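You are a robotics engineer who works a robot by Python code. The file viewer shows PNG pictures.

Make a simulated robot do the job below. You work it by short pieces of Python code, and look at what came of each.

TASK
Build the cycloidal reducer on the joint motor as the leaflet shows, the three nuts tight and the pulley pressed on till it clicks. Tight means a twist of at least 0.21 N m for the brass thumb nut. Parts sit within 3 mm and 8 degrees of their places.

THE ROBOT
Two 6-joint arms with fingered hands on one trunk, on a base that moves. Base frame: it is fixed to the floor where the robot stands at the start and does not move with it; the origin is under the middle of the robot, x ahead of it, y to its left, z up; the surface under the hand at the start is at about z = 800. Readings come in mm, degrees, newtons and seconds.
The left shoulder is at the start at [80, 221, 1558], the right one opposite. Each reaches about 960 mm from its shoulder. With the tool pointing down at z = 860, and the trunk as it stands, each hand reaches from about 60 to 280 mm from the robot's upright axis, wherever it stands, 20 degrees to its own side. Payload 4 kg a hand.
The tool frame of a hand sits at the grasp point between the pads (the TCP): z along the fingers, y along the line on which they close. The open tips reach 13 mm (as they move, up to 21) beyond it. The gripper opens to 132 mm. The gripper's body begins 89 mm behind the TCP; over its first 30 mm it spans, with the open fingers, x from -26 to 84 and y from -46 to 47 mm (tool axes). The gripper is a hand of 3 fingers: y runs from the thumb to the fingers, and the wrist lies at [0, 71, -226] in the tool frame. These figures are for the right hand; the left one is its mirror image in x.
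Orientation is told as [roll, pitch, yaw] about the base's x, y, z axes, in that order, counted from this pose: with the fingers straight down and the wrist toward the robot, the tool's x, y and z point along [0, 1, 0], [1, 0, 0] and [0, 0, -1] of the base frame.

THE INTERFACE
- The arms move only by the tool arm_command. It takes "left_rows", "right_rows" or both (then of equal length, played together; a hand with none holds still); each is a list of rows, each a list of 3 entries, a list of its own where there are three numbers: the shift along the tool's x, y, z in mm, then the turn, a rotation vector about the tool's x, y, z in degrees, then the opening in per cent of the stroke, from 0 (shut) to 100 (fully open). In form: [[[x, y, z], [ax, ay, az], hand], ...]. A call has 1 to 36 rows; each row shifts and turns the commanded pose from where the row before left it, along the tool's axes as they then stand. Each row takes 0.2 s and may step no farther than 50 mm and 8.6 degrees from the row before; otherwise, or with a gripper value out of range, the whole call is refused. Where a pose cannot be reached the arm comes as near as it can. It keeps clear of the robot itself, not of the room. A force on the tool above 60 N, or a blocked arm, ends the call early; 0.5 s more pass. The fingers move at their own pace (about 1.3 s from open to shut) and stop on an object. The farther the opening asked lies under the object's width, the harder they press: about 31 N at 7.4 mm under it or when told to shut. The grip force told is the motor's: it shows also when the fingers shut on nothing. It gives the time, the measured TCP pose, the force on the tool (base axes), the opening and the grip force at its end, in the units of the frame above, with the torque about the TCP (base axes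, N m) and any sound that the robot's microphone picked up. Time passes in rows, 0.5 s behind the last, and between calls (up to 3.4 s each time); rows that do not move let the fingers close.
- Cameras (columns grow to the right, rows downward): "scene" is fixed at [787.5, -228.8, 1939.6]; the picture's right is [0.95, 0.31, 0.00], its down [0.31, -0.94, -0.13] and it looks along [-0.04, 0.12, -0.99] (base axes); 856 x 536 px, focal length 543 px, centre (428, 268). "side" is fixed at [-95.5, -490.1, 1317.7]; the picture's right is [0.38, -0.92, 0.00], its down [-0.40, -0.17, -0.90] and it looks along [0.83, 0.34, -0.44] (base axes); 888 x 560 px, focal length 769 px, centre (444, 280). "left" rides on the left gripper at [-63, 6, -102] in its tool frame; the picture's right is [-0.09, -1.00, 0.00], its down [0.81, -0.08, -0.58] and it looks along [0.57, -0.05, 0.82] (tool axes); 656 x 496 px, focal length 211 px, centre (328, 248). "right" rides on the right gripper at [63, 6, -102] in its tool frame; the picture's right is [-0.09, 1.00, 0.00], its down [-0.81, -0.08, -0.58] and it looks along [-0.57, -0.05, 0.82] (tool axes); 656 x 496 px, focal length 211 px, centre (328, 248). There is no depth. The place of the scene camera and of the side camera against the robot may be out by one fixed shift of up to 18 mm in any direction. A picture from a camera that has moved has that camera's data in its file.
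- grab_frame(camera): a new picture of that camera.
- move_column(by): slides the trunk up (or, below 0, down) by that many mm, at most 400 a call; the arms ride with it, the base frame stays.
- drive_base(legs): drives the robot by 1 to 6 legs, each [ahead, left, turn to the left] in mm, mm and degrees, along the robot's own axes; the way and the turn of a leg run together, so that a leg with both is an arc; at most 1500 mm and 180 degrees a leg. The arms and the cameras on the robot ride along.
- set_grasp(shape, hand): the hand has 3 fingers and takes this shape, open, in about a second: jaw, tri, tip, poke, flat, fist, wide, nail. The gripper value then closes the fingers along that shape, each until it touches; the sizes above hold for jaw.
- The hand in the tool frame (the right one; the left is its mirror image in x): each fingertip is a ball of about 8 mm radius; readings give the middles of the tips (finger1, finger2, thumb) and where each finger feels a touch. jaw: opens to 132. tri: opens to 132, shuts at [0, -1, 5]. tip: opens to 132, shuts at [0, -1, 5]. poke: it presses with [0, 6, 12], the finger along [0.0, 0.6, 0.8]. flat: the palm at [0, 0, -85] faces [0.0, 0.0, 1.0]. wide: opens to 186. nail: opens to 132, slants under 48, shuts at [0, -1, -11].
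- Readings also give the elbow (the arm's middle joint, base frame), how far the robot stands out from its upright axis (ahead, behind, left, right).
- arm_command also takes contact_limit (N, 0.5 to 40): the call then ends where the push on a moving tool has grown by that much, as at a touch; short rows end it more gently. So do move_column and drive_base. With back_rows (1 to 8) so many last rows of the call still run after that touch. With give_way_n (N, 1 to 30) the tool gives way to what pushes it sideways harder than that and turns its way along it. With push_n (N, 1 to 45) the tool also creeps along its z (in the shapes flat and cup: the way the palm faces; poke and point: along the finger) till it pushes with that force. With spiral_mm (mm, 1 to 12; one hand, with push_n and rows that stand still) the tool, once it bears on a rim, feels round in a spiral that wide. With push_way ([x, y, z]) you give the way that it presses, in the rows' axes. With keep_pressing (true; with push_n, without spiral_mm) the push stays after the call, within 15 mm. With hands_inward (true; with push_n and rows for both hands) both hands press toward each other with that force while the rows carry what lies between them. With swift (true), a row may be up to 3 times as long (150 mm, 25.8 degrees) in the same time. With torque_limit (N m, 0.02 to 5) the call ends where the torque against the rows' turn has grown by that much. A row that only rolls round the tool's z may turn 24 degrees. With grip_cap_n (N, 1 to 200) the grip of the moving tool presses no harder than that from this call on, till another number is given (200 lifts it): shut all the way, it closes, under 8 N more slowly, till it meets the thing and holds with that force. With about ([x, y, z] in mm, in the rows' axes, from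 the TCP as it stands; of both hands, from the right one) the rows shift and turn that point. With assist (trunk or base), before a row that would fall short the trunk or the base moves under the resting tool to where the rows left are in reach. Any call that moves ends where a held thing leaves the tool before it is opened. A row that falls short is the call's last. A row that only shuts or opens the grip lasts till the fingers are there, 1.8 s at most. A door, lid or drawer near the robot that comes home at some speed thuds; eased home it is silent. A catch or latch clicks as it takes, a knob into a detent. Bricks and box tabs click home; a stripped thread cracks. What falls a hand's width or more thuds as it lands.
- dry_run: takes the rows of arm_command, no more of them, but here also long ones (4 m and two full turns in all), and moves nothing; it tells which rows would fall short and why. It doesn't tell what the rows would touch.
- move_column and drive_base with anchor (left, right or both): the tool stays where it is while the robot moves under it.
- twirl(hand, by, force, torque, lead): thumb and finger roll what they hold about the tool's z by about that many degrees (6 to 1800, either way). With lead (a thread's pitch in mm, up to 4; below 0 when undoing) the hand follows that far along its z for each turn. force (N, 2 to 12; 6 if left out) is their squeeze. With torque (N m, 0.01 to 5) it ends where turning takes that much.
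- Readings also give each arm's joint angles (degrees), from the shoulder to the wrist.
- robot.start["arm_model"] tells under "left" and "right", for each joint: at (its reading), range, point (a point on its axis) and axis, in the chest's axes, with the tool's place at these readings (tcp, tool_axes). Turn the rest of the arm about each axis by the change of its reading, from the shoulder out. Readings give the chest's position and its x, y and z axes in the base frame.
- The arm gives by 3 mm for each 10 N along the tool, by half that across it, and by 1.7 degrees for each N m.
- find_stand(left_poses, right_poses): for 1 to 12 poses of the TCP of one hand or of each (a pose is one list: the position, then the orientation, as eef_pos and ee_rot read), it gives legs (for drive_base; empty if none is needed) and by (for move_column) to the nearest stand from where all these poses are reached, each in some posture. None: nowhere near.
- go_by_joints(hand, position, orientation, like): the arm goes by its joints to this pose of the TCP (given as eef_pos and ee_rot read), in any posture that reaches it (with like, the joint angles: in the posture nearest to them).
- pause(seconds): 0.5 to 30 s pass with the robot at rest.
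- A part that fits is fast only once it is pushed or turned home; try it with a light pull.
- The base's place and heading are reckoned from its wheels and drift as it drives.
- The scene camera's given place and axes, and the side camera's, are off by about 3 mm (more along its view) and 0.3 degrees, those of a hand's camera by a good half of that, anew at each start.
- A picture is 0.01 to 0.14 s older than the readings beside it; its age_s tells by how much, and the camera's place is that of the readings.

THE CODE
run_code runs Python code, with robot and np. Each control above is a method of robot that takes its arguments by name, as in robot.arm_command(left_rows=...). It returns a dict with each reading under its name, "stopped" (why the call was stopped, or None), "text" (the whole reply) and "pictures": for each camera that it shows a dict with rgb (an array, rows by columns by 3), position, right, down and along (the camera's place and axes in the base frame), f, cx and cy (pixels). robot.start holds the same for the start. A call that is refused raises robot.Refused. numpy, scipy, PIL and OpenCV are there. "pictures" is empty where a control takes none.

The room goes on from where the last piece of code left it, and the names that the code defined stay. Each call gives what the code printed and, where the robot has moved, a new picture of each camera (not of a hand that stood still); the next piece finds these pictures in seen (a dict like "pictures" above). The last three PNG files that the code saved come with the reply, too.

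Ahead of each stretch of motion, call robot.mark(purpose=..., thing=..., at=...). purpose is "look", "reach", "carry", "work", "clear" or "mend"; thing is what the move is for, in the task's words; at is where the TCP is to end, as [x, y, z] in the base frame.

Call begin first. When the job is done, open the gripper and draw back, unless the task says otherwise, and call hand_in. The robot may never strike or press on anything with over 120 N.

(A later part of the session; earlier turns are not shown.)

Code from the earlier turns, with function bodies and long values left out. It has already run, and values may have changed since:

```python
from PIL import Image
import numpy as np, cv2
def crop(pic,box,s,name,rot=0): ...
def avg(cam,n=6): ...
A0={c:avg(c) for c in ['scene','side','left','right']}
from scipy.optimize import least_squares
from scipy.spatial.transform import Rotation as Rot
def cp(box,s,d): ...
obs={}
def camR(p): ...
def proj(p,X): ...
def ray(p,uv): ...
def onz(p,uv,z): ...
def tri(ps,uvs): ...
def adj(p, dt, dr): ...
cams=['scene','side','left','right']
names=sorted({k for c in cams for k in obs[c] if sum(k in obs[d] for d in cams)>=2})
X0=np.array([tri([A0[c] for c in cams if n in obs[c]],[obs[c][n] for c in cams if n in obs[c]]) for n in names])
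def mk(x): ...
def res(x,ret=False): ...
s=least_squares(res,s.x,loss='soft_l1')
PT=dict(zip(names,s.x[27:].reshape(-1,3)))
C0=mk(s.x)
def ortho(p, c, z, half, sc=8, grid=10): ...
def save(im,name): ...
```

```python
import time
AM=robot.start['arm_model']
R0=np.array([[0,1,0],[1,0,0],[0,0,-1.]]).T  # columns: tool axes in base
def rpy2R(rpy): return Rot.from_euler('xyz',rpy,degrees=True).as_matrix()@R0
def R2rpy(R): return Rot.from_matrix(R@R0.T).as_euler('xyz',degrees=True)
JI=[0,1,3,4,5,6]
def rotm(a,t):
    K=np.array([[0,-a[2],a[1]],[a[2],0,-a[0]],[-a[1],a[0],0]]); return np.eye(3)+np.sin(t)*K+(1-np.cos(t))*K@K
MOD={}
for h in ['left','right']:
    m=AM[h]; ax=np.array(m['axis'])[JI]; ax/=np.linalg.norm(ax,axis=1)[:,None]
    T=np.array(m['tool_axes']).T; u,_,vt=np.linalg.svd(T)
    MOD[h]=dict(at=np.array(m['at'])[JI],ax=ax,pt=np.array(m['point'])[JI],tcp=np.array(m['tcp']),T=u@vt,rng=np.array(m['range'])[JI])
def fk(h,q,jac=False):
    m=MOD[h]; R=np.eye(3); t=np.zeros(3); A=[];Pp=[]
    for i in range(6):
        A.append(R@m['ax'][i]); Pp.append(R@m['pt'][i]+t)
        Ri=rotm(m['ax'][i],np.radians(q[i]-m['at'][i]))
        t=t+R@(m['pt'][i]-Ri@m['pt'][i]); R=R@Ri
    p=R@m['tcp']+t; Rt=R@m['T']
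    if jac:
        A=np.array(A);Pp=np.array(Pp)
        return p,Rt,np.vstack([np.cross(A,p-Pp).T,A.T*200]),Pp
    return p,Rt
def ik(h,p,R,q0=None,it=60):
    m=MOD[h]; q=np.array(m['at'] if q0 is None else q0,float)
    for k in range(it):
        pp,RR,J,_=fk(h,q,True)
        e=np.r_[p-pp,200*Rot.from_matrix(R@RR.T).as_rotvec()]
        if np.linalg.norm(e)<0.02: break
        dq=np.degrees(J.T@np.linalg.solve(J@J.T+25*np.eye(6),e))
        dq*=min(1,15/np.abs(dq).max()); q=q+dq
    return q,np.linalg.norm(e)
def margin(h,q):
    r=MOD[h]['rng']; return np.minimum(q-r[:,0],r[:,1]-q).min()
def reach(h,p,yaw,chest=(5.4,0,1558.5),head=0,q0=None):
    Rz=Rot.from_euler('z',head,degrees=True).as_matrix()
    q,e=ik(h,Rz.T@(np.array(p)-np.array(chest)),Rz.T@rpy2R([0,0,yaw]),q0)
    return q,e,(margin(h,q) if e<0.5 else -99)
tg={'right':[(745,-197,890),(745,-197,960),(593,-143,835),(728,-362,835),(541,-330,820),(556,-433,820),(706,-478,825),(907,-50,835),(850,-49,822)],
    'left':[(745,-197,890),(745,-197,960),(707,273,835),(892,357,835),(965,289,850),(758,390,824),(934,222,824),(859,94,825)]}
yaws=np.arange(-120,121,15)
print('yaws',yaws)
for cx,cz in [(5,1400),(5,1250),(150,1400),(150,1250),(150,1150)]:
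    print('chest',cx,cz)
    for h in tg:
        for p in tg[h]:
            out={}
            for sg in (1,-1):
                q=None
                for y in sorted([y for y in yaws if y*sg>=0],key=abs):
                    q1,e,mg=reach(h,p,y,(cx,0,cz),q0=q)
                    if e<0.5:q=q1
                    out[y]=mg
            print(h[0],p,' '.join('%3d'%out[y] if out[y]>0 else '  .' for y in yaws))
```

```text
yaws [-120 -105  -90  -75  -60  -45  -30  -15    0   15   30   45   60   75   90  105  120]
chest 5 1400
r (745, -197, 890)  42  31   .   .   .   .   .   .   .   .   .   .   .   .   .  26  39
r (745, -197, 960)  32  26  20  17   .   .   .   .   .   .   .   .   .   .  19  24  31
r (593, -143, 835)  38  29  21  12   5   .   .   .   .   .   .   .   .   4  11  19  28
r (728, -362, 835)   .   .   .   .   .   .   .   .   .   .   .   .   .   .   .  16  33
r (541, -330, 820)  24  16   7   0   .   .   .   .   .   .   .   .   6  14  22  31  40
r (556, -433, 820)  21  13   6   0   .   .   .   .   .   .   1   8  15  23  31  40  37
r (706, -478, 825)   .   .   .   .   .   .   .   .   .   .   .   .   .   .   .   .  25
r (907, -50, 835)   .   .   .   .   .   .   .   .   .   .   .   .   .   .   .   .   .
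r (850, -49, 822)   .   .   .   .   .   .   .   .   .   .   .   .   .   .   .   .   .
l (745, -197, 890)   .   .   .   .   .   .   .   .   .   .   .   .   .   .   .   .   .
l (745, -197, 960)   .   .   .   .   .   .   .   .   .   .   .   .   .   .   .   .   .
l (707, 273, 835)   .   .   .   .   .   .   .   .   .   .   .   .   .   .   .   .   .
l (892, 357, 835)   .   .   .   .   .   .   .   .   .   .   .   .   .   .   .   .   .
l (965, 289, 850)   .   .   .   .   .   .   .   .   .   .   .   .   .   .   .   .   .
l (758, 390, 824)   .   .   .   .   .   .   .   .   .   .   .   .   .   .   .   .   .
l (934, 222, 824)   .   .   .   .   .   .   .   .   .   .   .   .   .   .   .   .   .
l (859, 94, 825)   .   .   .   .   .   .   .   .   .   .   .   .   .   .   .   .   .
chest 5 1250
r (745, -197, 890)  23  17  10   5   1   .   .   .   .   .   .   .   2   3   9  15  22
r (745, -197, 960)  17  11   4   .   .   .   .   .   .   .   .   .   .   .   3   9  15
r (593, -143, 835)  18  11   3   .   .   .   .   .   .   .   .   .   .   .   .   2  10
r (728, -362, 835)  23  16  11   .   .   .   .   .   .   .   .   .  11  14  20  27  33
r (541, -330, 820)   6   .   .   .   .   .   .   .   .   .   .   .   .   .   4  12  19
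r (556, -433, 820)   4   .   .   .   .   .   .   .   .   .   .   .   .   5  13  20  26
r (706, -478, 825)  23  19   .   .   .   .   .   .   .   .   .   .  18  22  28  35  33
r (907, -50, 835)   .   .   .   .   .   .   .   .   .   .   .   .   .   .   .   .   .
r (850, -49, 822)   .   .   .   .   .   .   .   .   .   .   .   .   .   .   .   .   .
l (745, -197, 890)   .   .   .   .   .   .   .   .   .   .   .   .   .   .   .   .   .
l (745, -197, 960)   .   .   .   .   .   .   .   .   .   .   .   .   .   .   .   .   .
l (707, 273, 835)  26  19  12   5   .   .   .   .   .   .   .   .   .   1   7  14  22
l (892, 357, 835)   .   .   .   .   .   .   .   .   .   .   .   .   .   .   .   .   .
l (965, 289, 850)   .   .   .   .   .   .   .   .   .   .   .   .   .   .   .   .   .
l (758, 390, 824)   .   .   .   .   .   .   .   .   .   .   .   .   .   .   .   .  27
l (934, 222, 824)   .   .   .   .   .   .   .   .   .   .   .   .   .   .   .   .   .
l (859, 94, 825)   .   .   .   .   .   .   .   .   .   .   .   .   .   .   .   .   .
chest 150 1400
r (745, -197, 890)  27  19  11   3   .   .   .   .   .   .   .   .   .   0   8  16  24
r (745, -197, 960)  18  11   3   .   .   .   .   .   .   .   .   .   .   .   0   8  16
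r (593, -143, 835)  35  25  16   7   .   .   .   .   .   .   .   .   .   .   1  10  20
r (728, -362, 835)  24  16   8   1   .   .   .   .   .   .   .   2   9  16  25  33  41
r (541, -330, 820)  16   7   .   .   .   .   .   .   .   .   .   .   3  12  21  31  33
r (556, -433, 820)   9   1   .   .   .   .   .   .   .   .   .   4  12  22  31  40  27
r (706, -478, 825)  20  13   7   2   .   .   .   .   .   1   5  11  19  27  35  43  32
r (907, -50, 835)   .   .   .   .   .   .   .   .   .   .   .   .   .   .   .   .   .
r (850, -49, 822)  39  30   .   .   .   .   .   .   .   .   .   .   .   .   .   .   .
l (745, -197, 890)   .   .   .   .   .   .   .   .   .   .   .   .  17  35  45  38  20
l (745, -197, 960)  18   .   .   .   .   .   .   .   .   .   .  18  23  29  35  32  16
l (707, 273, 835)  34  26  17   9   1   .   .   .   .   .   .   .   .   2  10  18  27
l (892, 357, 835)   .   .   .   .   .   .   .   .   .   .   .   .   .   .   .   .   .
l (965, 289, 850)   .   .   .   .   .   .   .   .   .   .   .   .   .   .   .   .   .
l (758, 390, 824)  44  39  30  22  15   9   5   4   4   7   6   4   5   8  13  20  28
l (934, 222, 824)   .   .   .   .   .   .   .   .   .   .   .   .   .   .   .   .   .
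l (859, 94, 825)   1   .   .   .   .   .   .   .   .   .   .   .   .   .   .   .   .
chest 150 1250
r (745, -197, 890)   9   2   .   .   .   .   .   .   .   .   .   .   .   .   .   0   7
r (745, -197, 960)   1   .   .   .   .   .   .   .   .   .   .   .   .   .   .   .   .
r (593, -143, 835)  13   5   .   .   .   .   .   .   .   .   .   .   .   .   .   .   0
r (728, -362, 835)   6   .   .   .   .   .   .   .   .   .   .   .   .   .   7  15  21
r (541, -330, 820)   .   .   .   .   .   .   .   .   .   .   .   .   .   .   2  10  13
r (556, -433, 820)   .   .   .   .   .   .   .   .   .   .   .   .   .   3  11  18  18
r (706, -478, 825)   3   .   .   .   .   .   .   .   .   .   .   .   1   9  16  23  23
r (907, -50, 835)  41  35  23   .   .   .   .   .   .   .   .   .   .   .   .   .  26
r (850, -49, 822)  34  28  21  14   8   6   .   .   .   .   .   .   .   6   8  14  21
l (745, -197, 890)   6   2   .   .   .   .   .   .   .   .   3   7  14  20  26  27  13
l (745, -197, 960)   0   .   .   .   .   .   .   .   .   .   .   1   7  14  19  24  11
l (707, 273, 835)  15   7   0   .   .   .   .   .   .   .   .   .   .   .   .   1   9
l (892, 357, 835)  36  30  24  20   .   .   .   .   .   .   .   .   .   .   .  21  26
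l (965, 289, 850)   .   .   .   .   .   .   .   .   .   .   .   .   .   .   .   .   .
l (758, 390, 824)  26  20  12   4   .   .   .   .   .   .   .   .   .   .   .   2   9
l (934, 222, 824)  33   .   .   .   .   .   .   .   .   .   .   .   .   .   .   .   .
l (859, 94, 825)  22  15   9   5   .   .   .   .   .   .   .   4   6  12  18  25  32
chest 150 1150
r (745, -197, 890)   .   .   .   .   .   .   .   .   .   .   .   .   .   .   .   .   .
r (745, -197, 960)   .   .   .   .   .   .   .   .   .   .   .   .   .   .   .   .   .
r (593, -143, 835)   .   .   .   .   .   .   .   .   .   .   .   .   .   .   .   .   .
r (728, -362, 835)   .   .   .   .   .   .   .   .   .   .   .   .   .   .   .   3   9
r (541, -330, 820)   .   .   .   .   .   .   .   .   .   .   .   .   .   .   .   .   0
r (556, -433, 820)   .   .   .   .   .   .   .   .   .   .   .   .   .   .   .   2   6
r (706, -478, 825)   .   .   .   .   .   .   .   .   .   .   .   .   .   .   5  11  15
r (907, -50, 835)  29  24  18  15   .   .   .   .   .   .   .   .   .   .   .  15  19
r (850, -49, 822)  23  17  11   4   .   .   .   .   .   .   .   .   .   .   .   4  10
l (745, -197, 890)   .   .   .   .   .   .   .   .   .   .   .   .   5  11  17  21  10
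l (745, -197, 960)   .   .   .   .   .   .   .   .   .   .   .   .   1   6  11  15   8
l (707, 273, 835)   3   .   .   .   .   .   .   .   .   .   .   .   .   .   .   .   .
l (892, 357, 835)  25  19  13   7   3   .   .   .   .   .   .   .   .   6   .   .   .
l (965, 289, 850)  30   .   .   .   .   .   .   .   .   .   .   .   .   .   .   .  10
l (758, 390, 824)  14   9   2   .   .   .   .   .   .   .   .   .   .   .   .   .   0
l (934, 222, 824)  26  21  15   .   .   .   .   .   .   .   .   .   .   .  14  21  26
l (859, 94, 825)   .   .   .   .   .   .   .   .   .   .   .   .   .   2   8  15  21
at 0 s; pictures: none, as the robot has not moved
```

```python
def wrapd(a): return (a+180)%360-180
def ang_about(a,u,v):
    u=u-a*(a@u); v=v-a*(a@v); return np.degrees(np.arctan2(a@np.cross(u,v),u@v))
for h,m in MOD.items():
    m['W']=m['pt'][4].copy(); m['wt']=m['T'].T@(m['W']-m['tcp'])
    m['L1']=np.linalg.norm(m['pt'][2]-m['pt'][1]); m['L2']=np.linalg.norm(m['W']-m['pt'][2])
    m['el0']=ang_about(m['ax'][2],m['pt'][2]-m['pt'][1],m['W']-m['pt'][2])
    print(h,m['wt'],m['L1'],m['L2'],m['el0'])
def aik(h,p,R):
    m=MOD[h]; W=p+R@m['wt']; S=m['pt'][1]; a=m['ax']
    d0=ang_about(a[0],m['W']-m['pt'][0],W-m['pt'][0]); Ra=rotm(a[0],np.radians(d0))
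    W1=Ra.T@(W-m['pt'][0])+m['pt'][0]; D=np.linalg.norm(W1-S)
    c=(D*D-m['L1']**2-m['L2']**2)/(2*m['L1']*m['L2'])
    if abs(c)>1: return []
    d2=np.degrees(np.arccos(c))-m['el0']; Rc=rotm(a[2],np.radians(d2))
    W2=m['pt'][2]+Rc@(m['W']-m['pt'][2]); d1=ang_about(a[1],W2-S,W1-S); Rb=rotm(a[1],np.radians(d1))
    M=(Ra@Rb@Rc).T@R@m['T'].T; v=M@a[5]
    th0=ang_about(a[4],a[3],a[5]); th=np.degrees(np.arccos(np.clip(a[3]@v,-1,1))); out=[]
    for t in (np.sign(th0)*th,-np.sign(th0)*th):
        d4=t-th0; R5=rotm(a[4],np.radians(d4)); d3=ang_about(a[3],R5@a[5],v); R4=rotm(a[3],np.radians(d3))
        N=(R4@R5).T@M; d5=ang_about(a[5],a[4],N@a[4])
        out.append(wrapd(m['at']+np.array([d0,d1,d2,d3,d4,d5])))
    return out
def reach(h,p,yaw,base,cz,R=None):
    Rz=rotm(np.array([0,0,1.]),np.radians(base[2])); c=np.array([base[0],base[1],cz])+Rz@np.array([6.7,-2.2,0])*0
    s=aik(h,Rz.T@(np.array(p,float)-c),Rz.T@(rpy2R([0,0,yaw]) if R is None else R))
    return s
q=reach('right',(745,-197,890),120,(150,0,0),1400); print(q,[fk('right',x)[0] for x in q])
tg={'right':[(745,-197,870),(745,-197,980),(690,-190,890),(800,-190,890),(593,-143,835),(728,-362,835),(541,-330,820),(556,-433,820),(706,-478,825),(907,-50,835),(850,-49,822)],
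    'left':[(745,-197,890),(745,-197,980),(731,-275,915),(820,-172,915),(707,273,835),(892,357,835),(965,289,850),(758,390,824),(934,222,824),(859,94,825)]}
yaws=np.arange(0,361,15)
def table(base,cz):
    print('base',base,cz,'\n',' '*17,' '.join('%3d'%y for y in yaws))
    for h in tg:
        for p in tg[h]:
            row=[]
            for y in yaws:
                s=reach(h,p,y,base,cz); mg=margin(h,s[0]) if s else -1
                row.append('%3d'%mg if mg>0 else '  .')
            print(h[0],'%-16s'%str(p),' '.join(row))
for b,cz in [((220,0,-10),1400),((250,-30,-19),1400),((300,-40,-19),1480)]: table(b,cz)
```

```text
)] [array([ 595., -197., -510.]), array([ 595. , -197. , -509.9])]
base (220, 0, -10) 1400 
                     0  15  30  45  60  75  90 105 120 135 150 165 180 195 210 225 240 255 270 285 300 315 330 345 360
r (745, -197, 870)   .   .   .   .   .   .   7  16  24  33  30  14   .   5  22  37  29  20  12   3   .   .   .   .   .
r (745, -197, 980)   .   .   .   .   .   .   .   3  11  18  23  10   .   2  16  21  15   7   .   .   .   .   .   .   .
r (690, -190, 890)   .   .   .   .   .   .   1  10  18  27  30  15   .   3  19  32  25  16   7   .   .   .   .   .   .
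r (800, -190, 890)   .   .   .   .   .   1   9  17  25  33  30  14   .   4  21  37  30  22  14   6   .   .   .   .   .
r (593, -143, 835)   .   .   .   .   .   .   .   8  17  27  33  30  11   .  13  31  33  26  17   7   .   .   .   .   .
r (728, -362, 835)   .   .   .   .   6  14  23  31  40  28  10   .  12  29  39  31  22  13   5   .   .   .   .   .   .
r (541, -330, 820)   .   .   .   .   2  11  21  31  29  27   8   .  20  28  30  25  15   6   .   .   .   .   .   .   .
r (556, -433, 820)   .   .   .   3  12  22  32  36  26   7   .  18  35  36  26  17   7   .   .   .   .   .   .   .   .
r (706, -478, 825)   .   .   2   8  16  24  33  41  31  13   .  10  28  43  34  26  17  10   3   .   .   .   .   .   .
r (907, -50, 835)    .   .   .   .   .   .   .   .   .   .  24  34  16   .  15  35  25   .   .   .   .   .   .   .   .
r (850, -49, 822)    .   .   .   .   .   .   .  11  34  44  50  36  16   .  10  31  49  46  37  22   .   .   .   .   .
l (745, -197, 890)   .   0   6  14  22  29  37  27  10   .   9  26  38  30  22  14   7   1   .   .   .   .   .   .   .
l (745, -197, 980)   .   .   .   4  11  19  25  22   7   .   6  21  26  19  12   4   .   .   .   .   .   .   .   .   .
l (731, -275, 915)   8   8  13  19  27  34  37  21   3   .  16  32  36  29  22  15   9   7   .   .   .   .   .   .   8
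l (820, -172, 915)   .   3   7  13  20  27  34  34  18   0   1  18  34  34  27  19  13   7   3   .   .   .   .   .   .
l (707, 273, 835)    .   .   .   .   .   .   2  11  21  30  37  24   5   .  17  34  34  24  15   6   .   .   .   .   .
l (892, 357, 835)    .   .   .   .  10  11  16  22  29  37  45  31  12   .  11  30  45  38  30  22  16  11  10   .   .
l (965, 289, 850)    .   .   .   .   .   .   .  27  39  46  41  23   2   2  22  41  46  39  28   .   .   .   .   .   .
l (758, 390, 824)    .   .   .   .   .   .   1   9  17  26  35  39  22   3   0  19  36  36  28  19  10   2   .   .   .
l (934, 222, 824)    .   .   .   .   .  19  27  33  41  48  34  15   .  10  30  47  42  35  28  24   .   .   .   .   .
l (859, 94, 825)     .   .   .   4  10  17  25  34  42  34  16   .   7  26  43  37  29  20  13   6   1   .   .   .   .
base (250, -30, -19) 1400 
                     0  15  30  45  60  75  90 105 120 135 150 165 180 195 210 225 240 255 270 285 300 315 330 345 360
r (745, -197, 870)   .   .   .   .   .   .   6  14  23  31  34  18   1   0  18  34  31  23  14   6   .   .   .   .   .
r (745, -197, 980)   .   .   .   .   .   .   .   2  10  17  23  13   .   .  13  23  17  10   2   .   .   .   .   .   .
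r (690, -190, 890)   .   .   .   .   .   .   .   8  17  25  33  19   3   .  15  30  27  19  10   1   .   .   .   .   .
r (800, -190, 890)   .   .   .   .   .   1   8  16  24  32  34  18   1   0  18  34  32  24  16   8   1   .   .   .   .
r (593, -143, 835)   .   .   .   .   .   .   .   5  15  24  34  33  17   .   6  25  34  30  20  11   2   .   .   .   .
r (728, -362, 835)   .   .   .   .   4  12  20  29  38  32  15   .   7  25  41  33  24  16   7   0   .   .   .   .   .
r (541, -330, 820)   .   .   .   .   .   7  17  27  29  28  17   .  11  27  29  30  20  10   1   .   .   .   .   .   .
r (556, -433, 820)   .   .   .   0   9  18  28  35  33  14   .  11  30  35  29  20  10   1   .   .   .   .   .   .   .
r (706, -478, 825)   .   .   .   6  13  22  30  39  35  17   .   5  24  41  36  27  19  11   3   .   .   .   .   .   .
r (907, -50, 835)    .   .   .   .   .   .   .   .   .   .   .  17  22   .  12  23   .   .   .   .   .   .   .   .   .
r (850, -49, 822)    .   .   .   .   .   .   .   .   .  33  42  40  21   .   7  28  46  39  28   .   .   .   .   .   .
l (745, -197, 890)   .   .   .   8  16  24  32  25   9   .   9  25  32  24  16   8   .   .   .   .   .   .   .   .   .
l (745, -197, 980)   .   .   .   .   6  13  20  20   6   .   6  20  20  13   6   .   .   .   .   .   .   .   .   .   .
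l (731, -275, 915)   .   .   4  12  20  28  32  17   1   .  16  31  29  21  13   5   .   .   .   .   .   .   .   .   .
l (820, -172, 915)   .   .   .   4  12  20  28  32  16   0   0  16  31  28  20  12   4   .   .   .   .   .   .   .   .
l (707, 273, 835)    .   .   .   .   .   .   .   4  13  23  32  30  20   0   4  24  30  30  21  11   2   .   .   .   .
l (892, 357, 835)    .   .   .   .   .   1   7  14  22  30  38  37  20   1   2  21  38  38  30  21  13   6   1   .   .
l (965, 289, 850)    .   .   .   .   9  10  15  22  29  37  44  27   9   .  13  31  43  35  27  20  14  10   9   .   .
l (758, 390, 824)    .   .   .   .   .   .   .   2  10  19  28  37  33  15   .   8  26  41  32  23  14   5   .   .   .
l (934, 222, 824)    .   .   .   0   4   9  16  24  32  40  38  21   1   2  22  39  40  32  23  16   9   4   0   .   .
l (859, 94, 825)     .   .   .   .   2   9  18  27  36  38  21   2   1  20  37  36  27  18  10   2   .   .   .   .   .
base (300, -40, -19) 1480 
                     0  15  30  45  60  75  90 105 120 135 150 165 180 195 210 225 240 255 270 285 300 315 330 345 360
r (745, -197, 870)   .   .   .   .   .   4  12  20  29  39  43  26   5   .  20  38  41  32  23  14   6   0   .   .   .
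r (745, -197, 980)   .   .   .   .   .   .   .   7  15  24  31  19   3   .  14  29  26  18   9   1   .   .   .   .   .
r (690, -190, 890)   .   .   .   .   .   .   5  14  23  33  42  28   8   .  16  34  38  29  20  11   2   .   .   .   .
r (800, -190, 890)   .   .   .   .   0   6  13  21  30  39  41  24   5   .  19  37  41  32  24  15   8   2   .   .   .
r (593, -143, 835)   .   .   .   .   .   .   4  12  21  31  41  42  30   7   2  26  42  43  33  23  14   5   .   .   .
r (728, -362, 835)   .   .   .   5  11  19  28  37  47  39  19   .  10  31  48  42  32  23  15   8   2   .   .   .   .
r (541, -330, 820)   .   .   .   1   9  17  26  37  38  37  25   .  18  37  38  39  29  19  11   3   .   .   .   .   .
r (556, -433, 820)   .   .   4  11  20  30  40  43  38  15   .  21  42  44  37  27  18   9   2   .   .   .   .   .   .
r (706, -478, 825)   .   3   8  14  22  30  40  49  40  20   .  10  32  49  44  34  25  17  10   5   1   .   .   .   .
r (907, -50, 835)    .   .   .   .   .   .   .   .   .   .   .   .  20   3  13  16   .   .   .   .   .   .   .   .   .
r (850, -49, 822)    .   .   .   .   .   .   .   .   .  22  35  42  30   5   6  31  42  34  20   .   .   .   .   .   .
l (745, -197, 890)   .   1   8  17  26  35  43  26   7   .  16  34  40  31  22  13   5   .   .   .   .   .   .   .   .
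l (745, -197, 980)   .   .   .   6  15  23  31  21   5   .  12  28  27  19  11   2   .   .   .   .   .   .   .   .   .
l (731, -275, 915)   .   5  13  21  30  38  34  16   .   5  24  40  35  26  17   9   2   .   .   .   .   .   .   .   .
l (820, -172, 915)   .   .   3  11  20  28  37  34  17   .   5  23  39  34  25  17   8   1   .   .   .   .   .   .   .
l (707, 273, 835)    .   .   .   .   .   .   2  10  19  29  40  39  34  11   .  24  38  40  34  24  14   6   .   .   .
l (892, 357, 835)    4   3   3   3   5   9  13  20  28  36  45  47  29   8   .  21  41  49  40  31  23  16  10   6   4
l (965, 289, 850)    .   .   .   .  16  17  21  27  35  43  52  35  15   .  14  34  51  44  35  28  21  17  16   .   .
l (758, 390, 824)    .   .   .   .   .   .   2   9  16  25  35  40  42  27   5   3  26  45  45  35  26  17   9   3   .
l (934, 222, 824)    7   7   7   8  11  16  22  30  39  48  47  28   6   1  24  44  49  40  32  24  17  12   9   7   7
l (859, 94, 825)     .   .   .   3  10  17  26  35  45  46  27   5   3  25  44  45  36  26  18  10   4   .   .   .   .
at 0 s; pictures: none, as the robot has not moved
```

```python
sc=C0['scene']; sd=C0['side']
for n,uv in dict(nearright=(220,403),nearleft=(497,45),farleft=(622,131),leafBL=(556,234),leafBR=(441,399)).items(): print(n,onz(sc,uv,808))
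print('leaf top R',tri([sc,sd],[(520,473),(675,103)]),'leaf bottom R',tri([sc,sd],[(441,399),(601,312)]))
for uv in [(303,170),(280,130),(190,113),(270,258)]: print('base',onz(sc,uv,250),onz(sc,uv,150))
print('estop',tri([sc,C0['left']],[(271,166),(479,98)]))
for uv in [(205,400),(770,520),(95,440),(95,355)]: print(uv,onz(sd,uv,700),onz(sd,uv,400))
tg={'right':[(745,-197,870),(745,-197,960),(690,-190,890),(800,-190,890),(593,-143,835),(728,-362,835),(541,-330,820),(556,-433,820),(706,-478,825)],
    'left':[(745,-197,890),(745,-197,960),(731,-275,915),(820,-172,915),(707,273,835),(892,357,835),(965,289,850),(758,390,824),(934,222,824),(859,94,825),(907,-50,835),(850,-49,822)]}
def score(base,cz):
    w=[]
    for h in tg:
        for p in tg[h]:
            n=0
            for y in range(0,360,10):
                s=reach(h,p,y,base,cz)
                if s and margin(h,s[0])>4 and s[0][2]>22: n+=1
            w.append(n*10)
    return w
out=[]
for bx in (220,260,300):
  for by in (-40,0):
    for hd in (0,-12):
      for cz in (1420,1480,1530):
        w=score((bx,by,hd),cz); out.append((min(w),np.mean(w),bx,by,hd,cz,w))
for o in sorted(out,reverse=True)[:12]: print(o)
```

```text
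nearright [ 431.4 -480.4  808. ]
nearleft [742.4 422.6 808. ]
farleft [1054.2  316.8  808. ]
leafBL [981.5  58.4 808. ]
leafBR [ 853.9 -337.3  808. ]
leaf top R [ 988.2 -380.  1064.1] leaf bottom R [ 853.7 -335.   800.6]
base [252.3 151.5 250. ] [220.2 173.7 150. ]
base [138.1 254.1 250. ] [ 99.3 282.4 150. ]
base [-157.7  219.6  250. ] [-214.2  245.9  150. ]
base [ 247.6 -146.9  250. ] [ 215.2 -142.5  150. ]
estop [147.3 134.9 242.2]
(205, 400) [585.3 143.7 700. ] [921.3 456.1 400. ]
(770, 520) [ 635.6 -573.6  700. ] [ 996.5 -616.1  400. ]
(95, 440) [461.4 216.2 700. ] [736.  564.4 400. ]
(95, 355) [617.6 370.1 700. ] [969.6 794.5 400. ]
(170, np.float64(228.0952380952381), 300, -40, -12, 1480, [220, 170, 190, 220, 200, 220, 230, 220, 250, 210, 170, 220, 220, 220, 320, 210, 240, 260, 260, 250, 290])
(160, np.float64(234.28571428571428), 300, 0, -12, 1480, [200, 160, 180, 200, 220, 240, 220, 220, 250, 240, 190, 280, 230, 200, 320, 240, 240, 280, 250, 210, 350])
(160, np.float64(219.52380952380952), 300, -40, 0, 1480, [200, 160, 180, 200, 220, 220, 230, 230, 230, 240, 180, 250, 290, 220, 220, 160, 250, 180, 350, 160, 240])
(150, np.float64(252.38095238095238), 300, -40, -12, 1530, [260, 200, 210, 260, 250, 290, 280, 260, 350, 260, 200, 300, 280, 260, 210, 150, 310, 190, 350, 180, 250])
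(150, np.float64(247.14285714285714), 300, 0, -12, 1530, [240, 180, 210, 240, 250, 300, 280, 260, 350, 350, 220, 210, 260, 240, 240, 160, 300, 190, 340, 150, 220])
(150, np.float64(224.28571428571428), 260, 0, -12, 1480, [220, 170, 190, 220, 210, 240, 220, 230, 310, 250, 190, 220, 260, 220, 240, 160, 240, 190, 350, 150, 230])
(150, np.float64(220.95238095238096), 260, -40, -12, 1480, [220, 170, 190, 240, 220, 250, 230, 220, 260, 220, 180, 240, 230, 220, 220, 150, 260, 180, 300, 180, 260])
(150, np.float64(203.33333333333334), 220, 0, -12, 1420, [200, 160, 180, 200, 180, 220, 200, 190, 230, 220, 180, 230, 250, 200, 240, 150, 200, 190, 250, 160, 240])
(150, np.float64(199.52380952380952), 220, -40, -12, 1420, [190, 150, 170, 210, 200, 220, 200, 190, 220, 200, 170, 210, 200, 190, 220, 150, 220, 180, 240, 180, 280])
(140, np.float64(213.33333333333334), 300, 0, 0, 1480, [200, 160, 180, 200, 220, 230, 230, 220, 240, 280, 200, 190, 220, 220, 240, 150, 240, 180, 340, 140, 200])
(140, np.float64(202.38095238095238), 260, 0, -12, 1420, [180, 140, 160, 180, 180, 200, 200, 190, 220, 200, 170, 220, 210, 180, 240, 220, 200, 270, 220, 220, 250])
(140, np.float64(201.42857142857142), 260, -40, -12, 1420, [190, 140, 170, 190, 180, 200, 190, 200, 210, 180, 160, 190, 190, 200, 270, 200, 210, 260, 210, 250, 240])
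at 0 s; pictures: none, as the robot has not moved
```

```python
for b,cz in [((300,-10,-12),1500),((320,-10,-12),1520),((340,-10,-12),1558),((360,-10,-12),1558)]: print(b,cz,score(b,cz))
ST=dict(robot.start)
LOG=[]
def upd(r,tag=''):
    for k,v in r.items():
        if k!='pictures': ST[k]=v
    LOG.append((tag,{k:v for k,v in r.items() if k!='pictures'}))
    return r
def pose(h): return np.array(ST[h+'_eef_pos'],float),rpy2R(ST[h+'_ee_rot'])
def chest():
    M=np.array(ST['chest axes']).T; u,_,vt=np.linalg.svd(M); return np.array(ST['chest position'],float),u@vt
def qnow(h): return np.array(ST[h+'_joint angles'])[JI]
def Y(yaw): return rpy2R([0,0,yaw])
def to_rows(h,poses,start=None):
    p,R=start if start is not None else pose(h); rows=[]
    for p1,R1,g in poses:
        rows.append([[float(x) for x in R.T@(p1-p)],[float(x) for x in np.degrees(Rot.from_matrix(R.T@R1).as_rotvec())],float(g)]); p,R=p1,R1
    return rows
def check(h,poses,verbose=True):
    c,M=chest(); q=qnow(h); worst=99; Q=[]
    for p,R,g in poses:
        s=aik(h,M.T@(p-c),M.T@R)
        if not s: worst=-99; continue
        q=min(s,key=lambda x:np.abs(x-q).max()); Q.append(q); worst=min(worst,margin(h,q))
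    Q=np.array(Q)
    if verbose: print(h,'rows',len(poses),'margin %.1f'%worst,'max step',np.abs(np.diff(Q,axis=0)).max() if len(Q)>1 else 0,'end',Q[-1])
    return worst
def show(r,hs=('left','right')):
    print('t',r.get('time_s'),'stopped:',r.get('stopped'))
    for h in hs:
        print(h,'pos',r[h+'_eef_pos'],'rot',r[h+'_ee_rot'],'F',r[h+'_ft_force'],'T',r[h+'_wrist_torque'],'gap',r[h+'_finger_gap'],'grip',r[h+'_gripper_force'],'tips',r[h+'_fingertips'])
    base=set(robot.start.keys())
    ex={k:v for k,v in r.items() if k not in base}
    if ex: print(ex)
def jpath(h,q1,n,g0,g1,bulge=0):
    c,M=chest(); q0=qnow(h); p0,Ra=pose(h); pf,Rf=fk(h,q0); off=p0-(c+M@pf); dR=Ra@(M@Rf).T; out=[]
    for i in range(1,n+1):
        u=i/n; s=0.5*(u+u*u*(3-2*u)); p,R=fk(h,q0+(q1-q0)*s)
        out.append((c+M@p+off*(1-s)+np.array([0,0,bulge*np.sin(np.pi*u**0.7)]),Rot.from_rotvec(Rot.from_matrix(dR).as_rotvec()*(1-s)).as_matrix()@M@R,g0+(g1-g0)*min(1,u*1.3)))
    return out
BASE=(310,-10,-12); CZ=1508
qR=reach('right',(600,-150,925),125,BASE,CZ)[0]; qL=reach('left',(712,268,925),235,BASE,CZ)[0]
print(qR,qL)
pR=jpath('right',qR,22,100,30,25); pL=jpath('left',qL,22,100,30,10)
for a,b in zip(pR,pL): print(a[0],R2rpy(a[1]),b[0],R2rpy(b[1]))
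check('right',pR);check('left',pL)
rR=to_rows('right',pR); rL=to_rows('left',pL)
print(max(np.linalg.norm(r[1]) for r in rR+rL),max(np.linalg.norm(r[0]) for r in rR+rL))
print(robot.dry_run(left_rows=rL,right_rows=rR)['text'])
```

```text
(300, -10, -12) 1500 [220, 170, 200, 220, 220, 240, 240, 240, 280, 240, 200, 280, 240, 220, 300, 200, 260, 230, 290, 190, 300]
(320, -10, -12) 1520 [220, 180, 220, 230, 240, 270, 260, 250, 310, 260, 200, 270, 250, 240, 320, 210, 270, 240, 320, 210, 300]
(340, -10, -12) 1558 [260, 190, 240, 260, 270, 350, 310, 310, 340, 340, 220, 240, 340, 280, 260, 190, 350, 210, 350, 180, 240]
(360, -10, -12) 1558 [260, 190, 240, 250, 270, 310, 320, 300, 350, 300, 210, 260, 290, 280, 350, 220, 330, 250, 350, 200, 290]
[-46.1 -17.5 115.6 -40.1 -95.7 -96. ] [  16.7  -21.4  118.5  -31.4  -71.9 -126.6]
[ 598.4 -210.4  946.1] [ 0.6 -0.9  3.3] [637.5 248.5 979.4] [-1.2 -1.5 -2.3]
[ 595.6 -197.9  946. ] [ 1.1 -2.2  7.4] [636.9 250.5 972.4] [-2.4 -3.5 -5.2]
[ 591.4 -183.7  944.3] [ 1.7 -3.6 12.2] [635.2 252.9 964.3] [-3.6 -5.8 -8.6]
[ 585.5 -168.1  941.7] [ 2.1 -5.2 17.7] [632.1 255.6 955.7] [ -4.6  -8.4 -12.5]
[ 577.6 -151.6  938.7] [ 2.4 -6.8 23.7] [627.1 258.6 947.2] [ -5.2 -11.1 -17. ]
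[ 567.4 -134.8  935.6] [ 2.5 -8.3 30.3] [619.9 261.8 939.2] [ -5.5 -13.8 -22.1]
[ 555.  -118.1  932.8] [ 2.3 -9.7 37.3] [610.4 265.4 932. ] [ -5.2 -16.3 -27.8]
[ 540.3 -102.3  930.4] [  2.  -10.9  44.8] [598.3 269.2 925.8] [ -4.4 -18.6 -34. ]
[523.6 -87.8 928.7] [  1.4 -11.8  52.6] [583.8 273.5 920.8] [ -3.1 -20.3 -40.7]
[505.1 -75.1 927.9] [  0.8 -12.4  60.6] [566.9 278.1 917.2] [ -1.4 -21.4 -47.8]
[485.4 -64.5 928. ] [  0.  -12.7  68.7] [548.  283.1 915.1] [  0.4 -21.8 -55.2]
[464.8 -56.5 929. ] [ -0.7 -12.5  76.9] [527.4 288.7 914.5] [  2.3 -21.5 -62.6]
[444.1 -51.  931.1] [ -1.4 -12.   84.9] [505.6 294.8 915.5] [  3.9 -20.4 -69.8]
[423.6 -48.  934.2] [ -2.  -11.1  92.6] [483.2 301.5 918.1] [  5.2 -18.7 -76.7]
[404.1 -47.4 938.1] [ -2.3  -9.9 100.1] [460.6 308.5 922.2] [  5.9 -16.4 -83.1]
[385.8 -48.9 942.9] [ -2.4  -8.5 107.1] [438.5 315.9 927.7] [  6.1 -13.9 -89. ]
[369.2 -52.  948.2] [ -2.4  -7.  113.6] [417.4 323.4 934.5] [  5.8 -11.2 -94.4]
[354.5 -56.3 953.9] [ -2.1  -5.5 119.6] [397.6 330.9 942.2] [  5.   -8.5 -99.2]
[341.9 -61.4 959.7] [ -1.6  -3.9 125. ] [379.5 338.1 950.5] [   3.9   -6.  -103.5]
[331.2 -66.7 965.3] [ -1.1  -2.5 129.7] [363.5 344.7 959. ] [   2.5   -3.7 -107.3]
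[322.6 -71.9 970.3] [ -0.4  -1.2 133.7] [349.8 350.7 967.1] [   1.1   -1.7 -110.4]
[316.  -76.5 974.3] [  0.1  -0.2 137. ] [338.6 355.6 974.2] [  -0.2   -0.1 -113. ]
right rows 22 margin -1.8 max step 5.533866429684537 end [-46.  -17.5 115.6 -40.1 -95.7 -96. ]
left rows 22 margin 2.7 max step 7.068112848308559 end [  16.7  -21.4  118.5  -31.4  -71.9 -126.6]
7.9998475153548005 23.952484232036415
right hand would fall short: row 1, 3 (row 1: joint 5 at its end (1 is at the shoulder); short by 9.0 mm and 3.0 degrees; another posture of the arm reaches the last pose; with assist the robot looks for a place from which the rows are in reach)
left fingertips at the last pose, as now bent (base frame): [[295.0, 291.0, 971.0], [317.0, 282.0, 971.0], [365.0, 424.0, 972.0]]
right fingertips at the last pose, as now bent (base frame): [[252.0, -35.0, 970.0], [268.0, -17.0, 970.0], [369.0, -128.0, 971.0]]
at 0 s; pictures: scene, side
```

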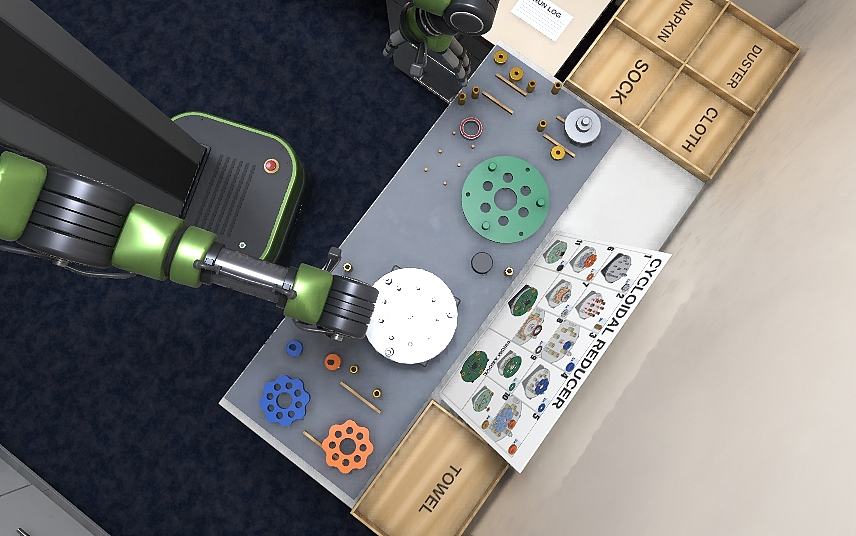

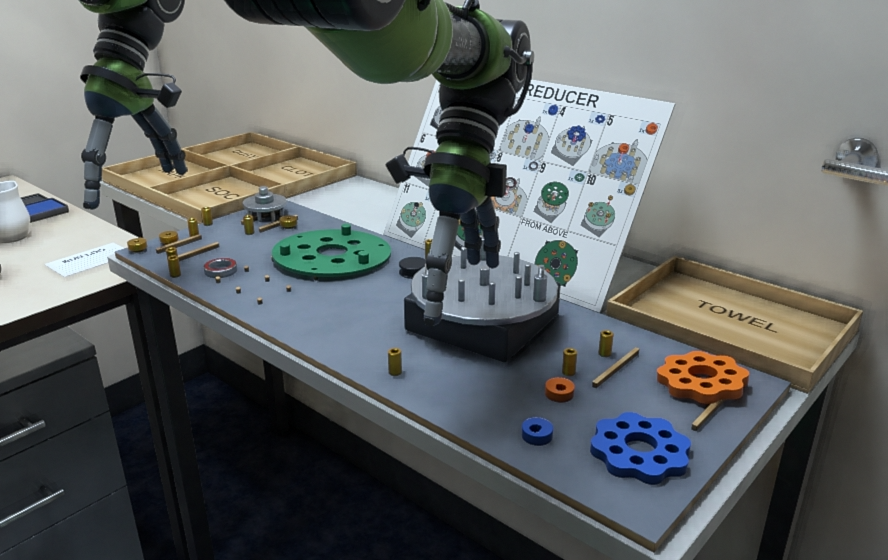

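```python
def jpath(h,q1,n,g0,g1,bump=np.zeros(6)):
    c,M=chest(); q0=qnow(h); p0,Ra=pose(h); pf,Rf=fk(h,q0); off=p0-(c+M@pf); dR=Ra@(M@Rf).T; out=[]
    for i in range(1,n+1):
        u=i/n; s=0.5*(u+u*u*(3-2*u)); p,R=fk(h,q0+(q1-q0)*s+np.array(bump)*np.sin(np.pi*u**0.7))
        out.append((c+M@p+off*(1-s),Rot.from_rotvec(Rot.from_matrix(dR).as_rotvec()*(1-s)).as_matrix()@M@R,g0+(g1-g0)*min(1,u*1.3)))
    return out
BASE=(350,-10,-12); CZ=1558
qR=reach('right',(594,-146,925),125,BASE,CZ)[0]; qL=reach('left',(708,272,925),235,BASE,CZ)[0]
print(qR,qL)
pR=jpath('right',qR,22,100,30,[0,1,3,0,3,0]); pL=jpath('left',qL,22,100,30,[0,0,0,0,2,0])
for a,b in zip(pR,pL):
    print(a[0],R2rpy(a[1]),'finger',a[0]+a[1]@np.array([0,8+0.66*a[2],18]),'|',b[0],R2rpy(b[1]))
check('right',pR);check('left',pL)
rR=to_rows('right',pR); rL=to_rows('left',pL)
print(max(np.linalg.norm(r[1]) for r in rR+rL),max(np.linalg.norm(r[0]) for r in rR+rL))
print(robot.dry_run(left_rows=rL,right_rows=rR)['text'])
```

```text
[-53.2 -22.4 110.8 -39.6 -92.9 -84.3] [  18.9  -27.6  114.1  -33.   -61.8 -122.5]
[ 610.9 -208.8  942.5] [ 0.3 -3.2  3.3] finger [ 683.  -204.6  928.5] | [639.  249.4 972.8] [-1.  -2.1 -2.2]
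[ 614.  -194.2  939.5] [ 0.5 -5.6  7.4] finger [ 683.4 -185.   928.4] | [638.4 252.6 960.6] [-2.1 -4.5 -5. ]
[ 613.2 -177.3  935.2] [ 0.6 -7.9 12.2] finger [ 679.3 -162.8  926.3] | [636.1 256.1 947.8] [-3.  -7.1 -8.3]
[ 608.7 -158.8  929.9] [ 0.5 -9.9 17.8] finger [ 670.8 -138.7  923. ] | [631.7 260.  934.7] [ -3.7  -9.8 -12.2]
[ 600.5 -139.2  924.1] [  0.1 -11.6  23.9] finger [ 657.9 -113.7  918.7] | [624.9 264.2 921.8] [ -4.1 -12.5 -16.7]
[ 588.8 -119.4  918.2] [ -0.4 -13.1  30.7] finger [640.6 -88.8 913.8] | [615.6 268.6 909.6] [ -4.  -15.2 -21.8]
[ 573.5 -100.   912.5] [ -1.1 -14.3  37.9] finger [619.2 -64.8 908.6] | [603.4 273.  898.4] [ -3.4 -17.6 -27.5]
[554.9 -81.8 907.1] [ -1.9 -15.1  45.5] finger [593.9 -42.9 903.3] | [588.4 277.6 888.6] [ -2.4 -19.6 -33.8]
[533.5 -65.5 902.4] [ -2.8 -15.5  53.4] finger [565.5 -23.9 898.3] | [570.7 282.2 880.3] [ -0.9 -21.1 -40.6]
[509.8 -51.7 898.5] [ -3.7 -15.5  61.4] finger [534.6  -8.5 893.7] | [550.5 286.9 873.8] [  0.8 -21.9 -47.7]
[484.4 -40.8 895.7] [ -4.5 -15.1  69.6] finger [502.2   2.9 889.8] | [528.1 291.8 869.2] [  2.7 -21.9 -55.1]
[458.1 -33.1 893.9] [ -5.1 -14.4  77.6] finger [469.2   9.9 886.8] | [504.1 296.8 866.5] [  4.4 -21.3 -62.4]
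[431.6 -28.8 893.4] [ -5.6 -13.3  85.5] finger [436.6  12.6 884.8] | [479.1 302.1 865.8] [  5.9 -19.9 -69.6]
[405.7 -27.6 894. ] [ -5.8 -11.9  93.2] finger [405.3  11.1 883.9] | [453.5 307.6 867.2] [  6.9 -18.  -76.4]
[380.9 -29.4 895.8] [ -5.8 -10.4 100.5] finger [376.2   6.1 884.2] | [428.2 313.3 870.5] [  7.4 -15.7 -82.8]
[358.  -33.7 898.7] [ -5.5  -8.7 107.4] finger [349.8  -2.  885.6] | [403.5 319.2 875.6] [  7.3 -13.2 -88.7]
[337.2 -40.1 902.4] [ -4.9  -7.  113.8] finger [326.6 -12.2 888.1] | [380.1 325.1 882.3] [  6.7 -10.5 -94.1]
[318.8 -47.8 906.8] [ -4.1  -5.4 119.7] finger [305.4 -21.7 891.6] | [358.3 331.  890.2] [  5.7  -7.9 -98.9]
[303.  -56.5 911.6] [ -3.1  -3.8 125.1] finger [287.2 -32.2 895.5] | [338.7 336.7 898.9] [   4.4   -5.5 -103.3]
[289.6 -65.4 916.3] [ -2.1  -2.4 129.8] finger [271.9 -43.1 899.5] | [321.3 341.9 907.9] [   2.8   -3.3 -107.1]
[278.7 -74.1 920.8] [ -1.   -1.2 133.8] finger [259.5 -53.6 903.4] | [306.6 346.5 916.6] [   1.3   -1.5 -110.4]
[270.  -82.2 924.5] [  0.1  -0.2 137. ] finger [249.6 -63.2 906.6] | [294.6 350.4 924.4] [  -0.2   -0.1 -113. ]
right rows 22 margin 2.6 max step 4.799413963764323 end [-53.2 -22.4 110.8 -39.6 -92.9 -84.3]
left rows 22 margin 5.3 max step 6.82310995601037 end [  18.9  -27.6  114.1  -33.   -61.8 -122.5]
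7.960196596376624 27.765455178195335
left hand would fall short: row 21, 22 (row 21: the arm would meet the robot's body; short by 5.0 mm and 1.0 degrees; no clear posture reaches the last pose from here; it does with the base 71.0 mm ahead and 71.0 to the left; it does with the tool turned by [14.0, -6.0, 0.0] degrees about the base axes; with assist the robot looks for a place from which the rows are in reach)
left fingertips at the last pose, as now bent (base frame): [[251.0, 286.0, 922.0], [273.0, 277.0, 922.0], [321.0, 418.0, 923.0]]
right fingertips at the last pose, as now bent (base frame): [[206.0, -41.0, 921.0], [222.0, -23.0, 921.0], [323.0, -134.0, 921.0]]
at 0 s; pictures: scene, side
```

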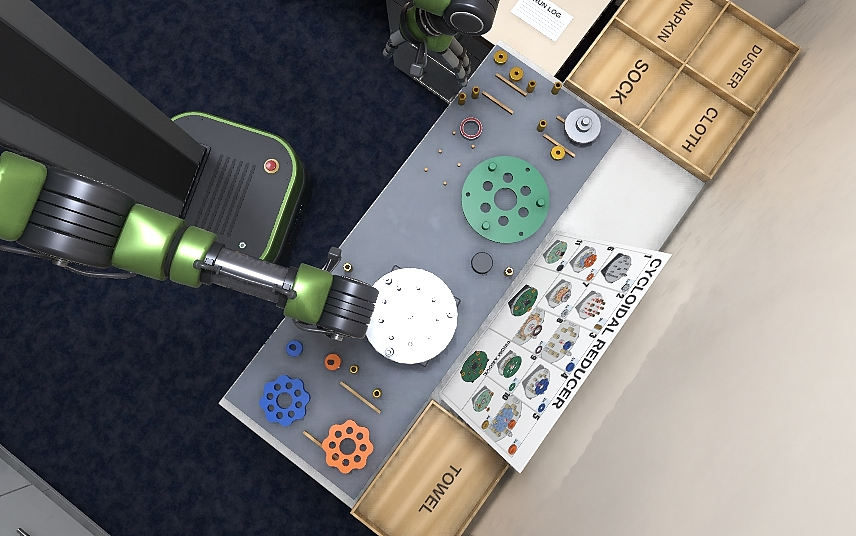

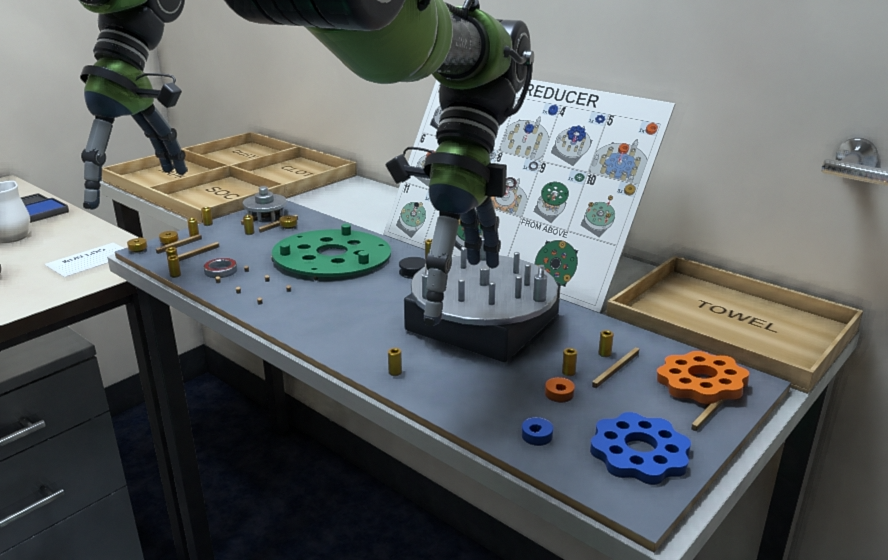

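```python
def test(h,p,yaw,base,cz):
    s=reach(h,p,yaw,base,cz)
    if not s or margin(h,s[0])<0: return 'no'
    ps=jpath(h,s[0],22,100,30,[0,1,3,0,3,0]); ps+= [ps[-1]]
    t=robot.dry_run(**{h+'_rows':to_rows(h,ps)})['text'].split('\n')[0]
    return 'ok' if 'short' not in t else t[11:90]
for base,cz in [((350,-10,-12),1558),((310,-10,-12),1520),((290,-10,-12),1500),((310,-10,-6),1520)]:
    print(base,cz)
    for h,p,y in [('left',(708,272,925),235),('left',(708,272,925),215),('left',(708,272,835),215),('left',(745,220,820),215),('left',(758,390,825),235),('left',(745,-197,930),200),('left',(690,-150,930),220),
                  ('right',(594,-146,835),125),('right',(594,-146,925),125),('right',(541,-330,820),80),('right',(541,-330,820),125),('right',(541,-330,820),260),('right',(556,-433,820),110),('right',(690,-190,950),125)]:
        print('  ',h,p,y,test(h,p,y,base,cz))
```

```text
(350, -10, -12) 1558
   left (708, 272, 925) 235 ould fall short: row 21, 22 (row 21: the arm would meet the robot's body; short
   left (708, 272, 925) 215 ould fall short: row 20, 21, 22 (row 20: the arm would meet the robot's body; s
   left (708, 272, 835) 215 ould fall short: row 22 (row 22: the arm would meet the robot's body; short by 
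   left (745, 220, 820) 215 ok
   left (758, 390, 825) 235 ok
   left (745, -197, 930) 200 ok
   left (690, -150, 930) 220 ok
   right (594, -146, 835) 125 ok
   right (594, -146, 925) 125 ok
   right (541, -330, 820) 80 ok
   right (541, -330, 820) 125 ok
   right (541, -330, 820) 260 ok
   right (556, -433, 820) 110 ok
   right (690, -190, 950) 125 ok
(310, -10, -12) 1520
   left (708, 272, 925) 235 ok
   left (708, 272, 925) 215 ould fall short: row 22 (row 22: the arm would meet the robot's body; short by 
   left (708, 272, 835) 215 ok
   left (745, 220, 820) 215 ok
   left (758, 390, 825) 235 ok
   left (745, -197, 930) 200 ok
   left (690, -150, 930) 220 ok
   right (594, -146, 835) 125 ok
   right (594, -146, 925) 125 ok
   right (541, -330, 820) 80 ok
   right (541, -330, 820) 125 ok
   right (541, -330, 820) 260 ok
   right (556, -433, 820) 110 ok
   right (690, -190, 950) 125 ok
(290, -10, -12) 1500
   left (708, 272, 925) 235 ok
   left (708, 272, 925) 215 ok
   left (708, 272, 835) 215 ok
   left (745, 220, 820) 215 ok
   left (758, 390, 825) 235 ok
   left (745, -197, 930) 200 ok
   left (690, -150, 930) 220 ok
   right (594, -146, 835) 125 ok
   right (594, -146, 925) 125 ok
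   right (541, -330, 820) 80 ok
   right (541, -330, 820) 125 ok
   right (541, -330, 820) 260 ok
   right (556, -433, 820) 110 ok
   right (690, -190, 950) 125 ok
(310, -10, -6) 1520
   left (708, 272, 925) 235 ok
   left (708, 272, 925) 215 ok
   left (708, 272, 835) 215 ok
   left (745, 220, 820) 215 ok
   left (758, 390, 825) 235 ok
   left (745, -197, 930) 200 ould fall short: row 18, 19, 20, 21, 22, 23 (row 18: the arm would meet the oth
   left (690, -150, 930) 220 ok
   right (594, -146, 835) 125 ok
   right (594, -146, 925) 125 ok
   right (541, -330, 820) 80 ok
   right (541, -330, 820) 125 ok
   right (541, -330, 820) 260 ok
   right (556, -433, 820) 110 ok
   right (690, -190, 950) 125 ok
at 0 s; pictures: scene, side
```

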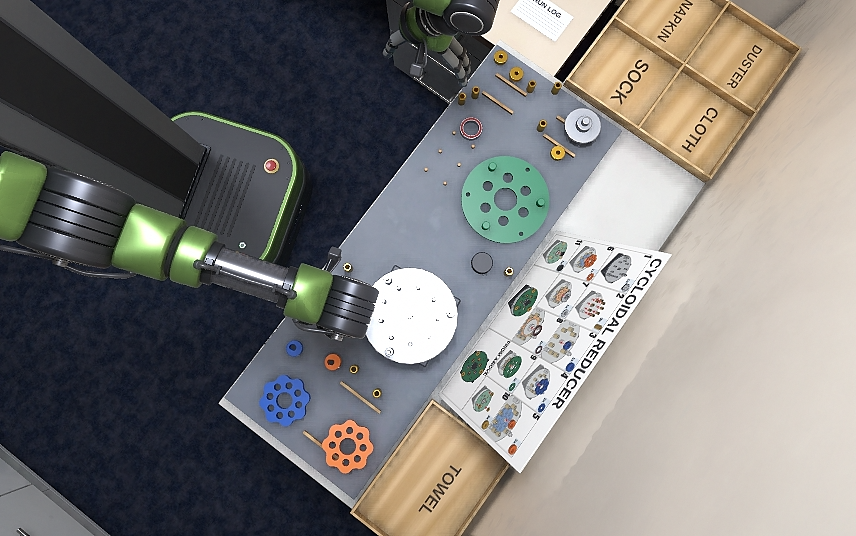

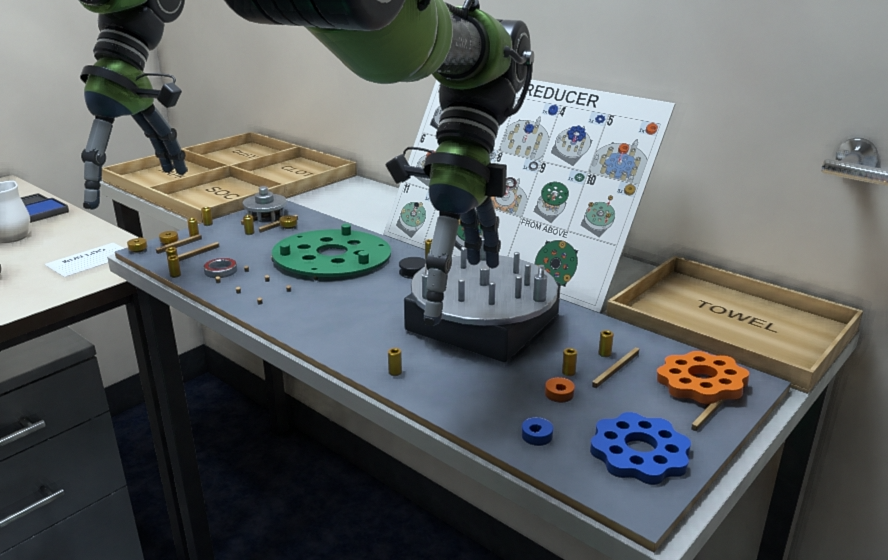

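```python
BASE=(295,-10,-10); CZ=1500
qR=reach('right',(594,-146,925),125,BASE,CZ)[0]; qL=reach('left',(708,272,925),235,BASE,CZ)[0]
pR=jpath('right',qR,22,100,30,[0,1,3,0,3,0]); pL=jpath('left',qL,22,100,30,[0,0,0,0,2,0])
print([ (a[0]+a[1]@np.array([0,8+0.66*a[2],18])).round() for a in pR[:8]])
rR=to_rows('right',pR); rL=to_rows('left',pL)
t=robot.dry_run(left_rows=rL,right_rows=rR)['text']; print(t)
assert 'short' not in t
robot.mark(purpose='reach',thing='brass roller',at=[594,-146,925])
r=upd(robot.arm_command(left_rows=rL,right_rows=rR)); print(r['text']); print(r['pictures'].keys())
```

```text
[array([ 685., -206.,  931.]), array([ 688., -188.,  934.]), array([ 686., -168.,  935.]), array([ 681., -146.,  935.]), array([ 671., -123.,  935.]), array([ 658., -100.,  934.]), array([640., -78., 933.]), array([619., -57., 932.])]
every row is in reach
left fingertips at the last pose, as now bent (base frame): [[315.0, 287.0, 980.0], [337.0, 276.0, 980.0], [389.0, 417.0, 980.0]]
right fingertips at the last pose, as now bent (base frame): [[259.0, -38.0, 978.0], [276.0, -21.0, 978.0], [373.0, -135.0, 979.0]]
time_s: 5.0
left_eef_pos: [357.7, 348.1, 983.5]
left_ee_rot: [0.0, -0.1, -115.1]
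left_ft_force: [0.0, -0.6, -0.1]
left_wrist_torque: [-0.03, 0.0, -0.01]
left_finger_gap: 39.2
left_gripper_force: 0.0
left_shape: jaw
left_fingertips: [[-12.3, 28.7, 5.0], [11.8, 28.6, 4.4], [-0.4, -28.4, 4.5]]
left_joint angles: [14.4, -19.2, 0.0, 118.6, -31.0, -73.9, -127.8]
left_elbow: [-6.0, 198.3, 1192.8]
right_eef_pos: [319.8, -81.0, 983.3]
right_ee_rot: [-0.1, 0.2, 135.1]
right_ft_force: [0.0, 0.2, 0.1]
right_wrist_torque: [0.01, 0.03, 0.02]
right_finger_gap: 38.9
right_gripper_force: 0.2
right_shape: jaw
right_fingertips: [[12.2, 27.6, 4.8], [-11.5, 28.2, 5.4], [0.1, -29.8, 3.9]]
right_joint angles: [-45.2, -17.4, 0.0, 117.0, -40.6, -97.3, -96.0]
right_elbow: [26.8, -276.7, 1192.0]
left joints allow a turn about the tool's z of: [30.0, -60.0]
right joints allow a turn about the tool's z of: [20.0, -70.0]
trunk travel left (down, up): [-811.0, 29.0]
robot x, y, heading: [-1.3, 2.4, -0.0]
stands out: [398.0, 290.0, 415.0, 349.0]
chest position: [1.2, -0.4, 1556.8]
chest axes: [[1.0, 0.0, -0.0007], [0.0, 1.0, -0.0001], [0.0007, 0.0001, 1.0]]
dict_keys([])
at 5 s; pictures: scene, right, left, side
```

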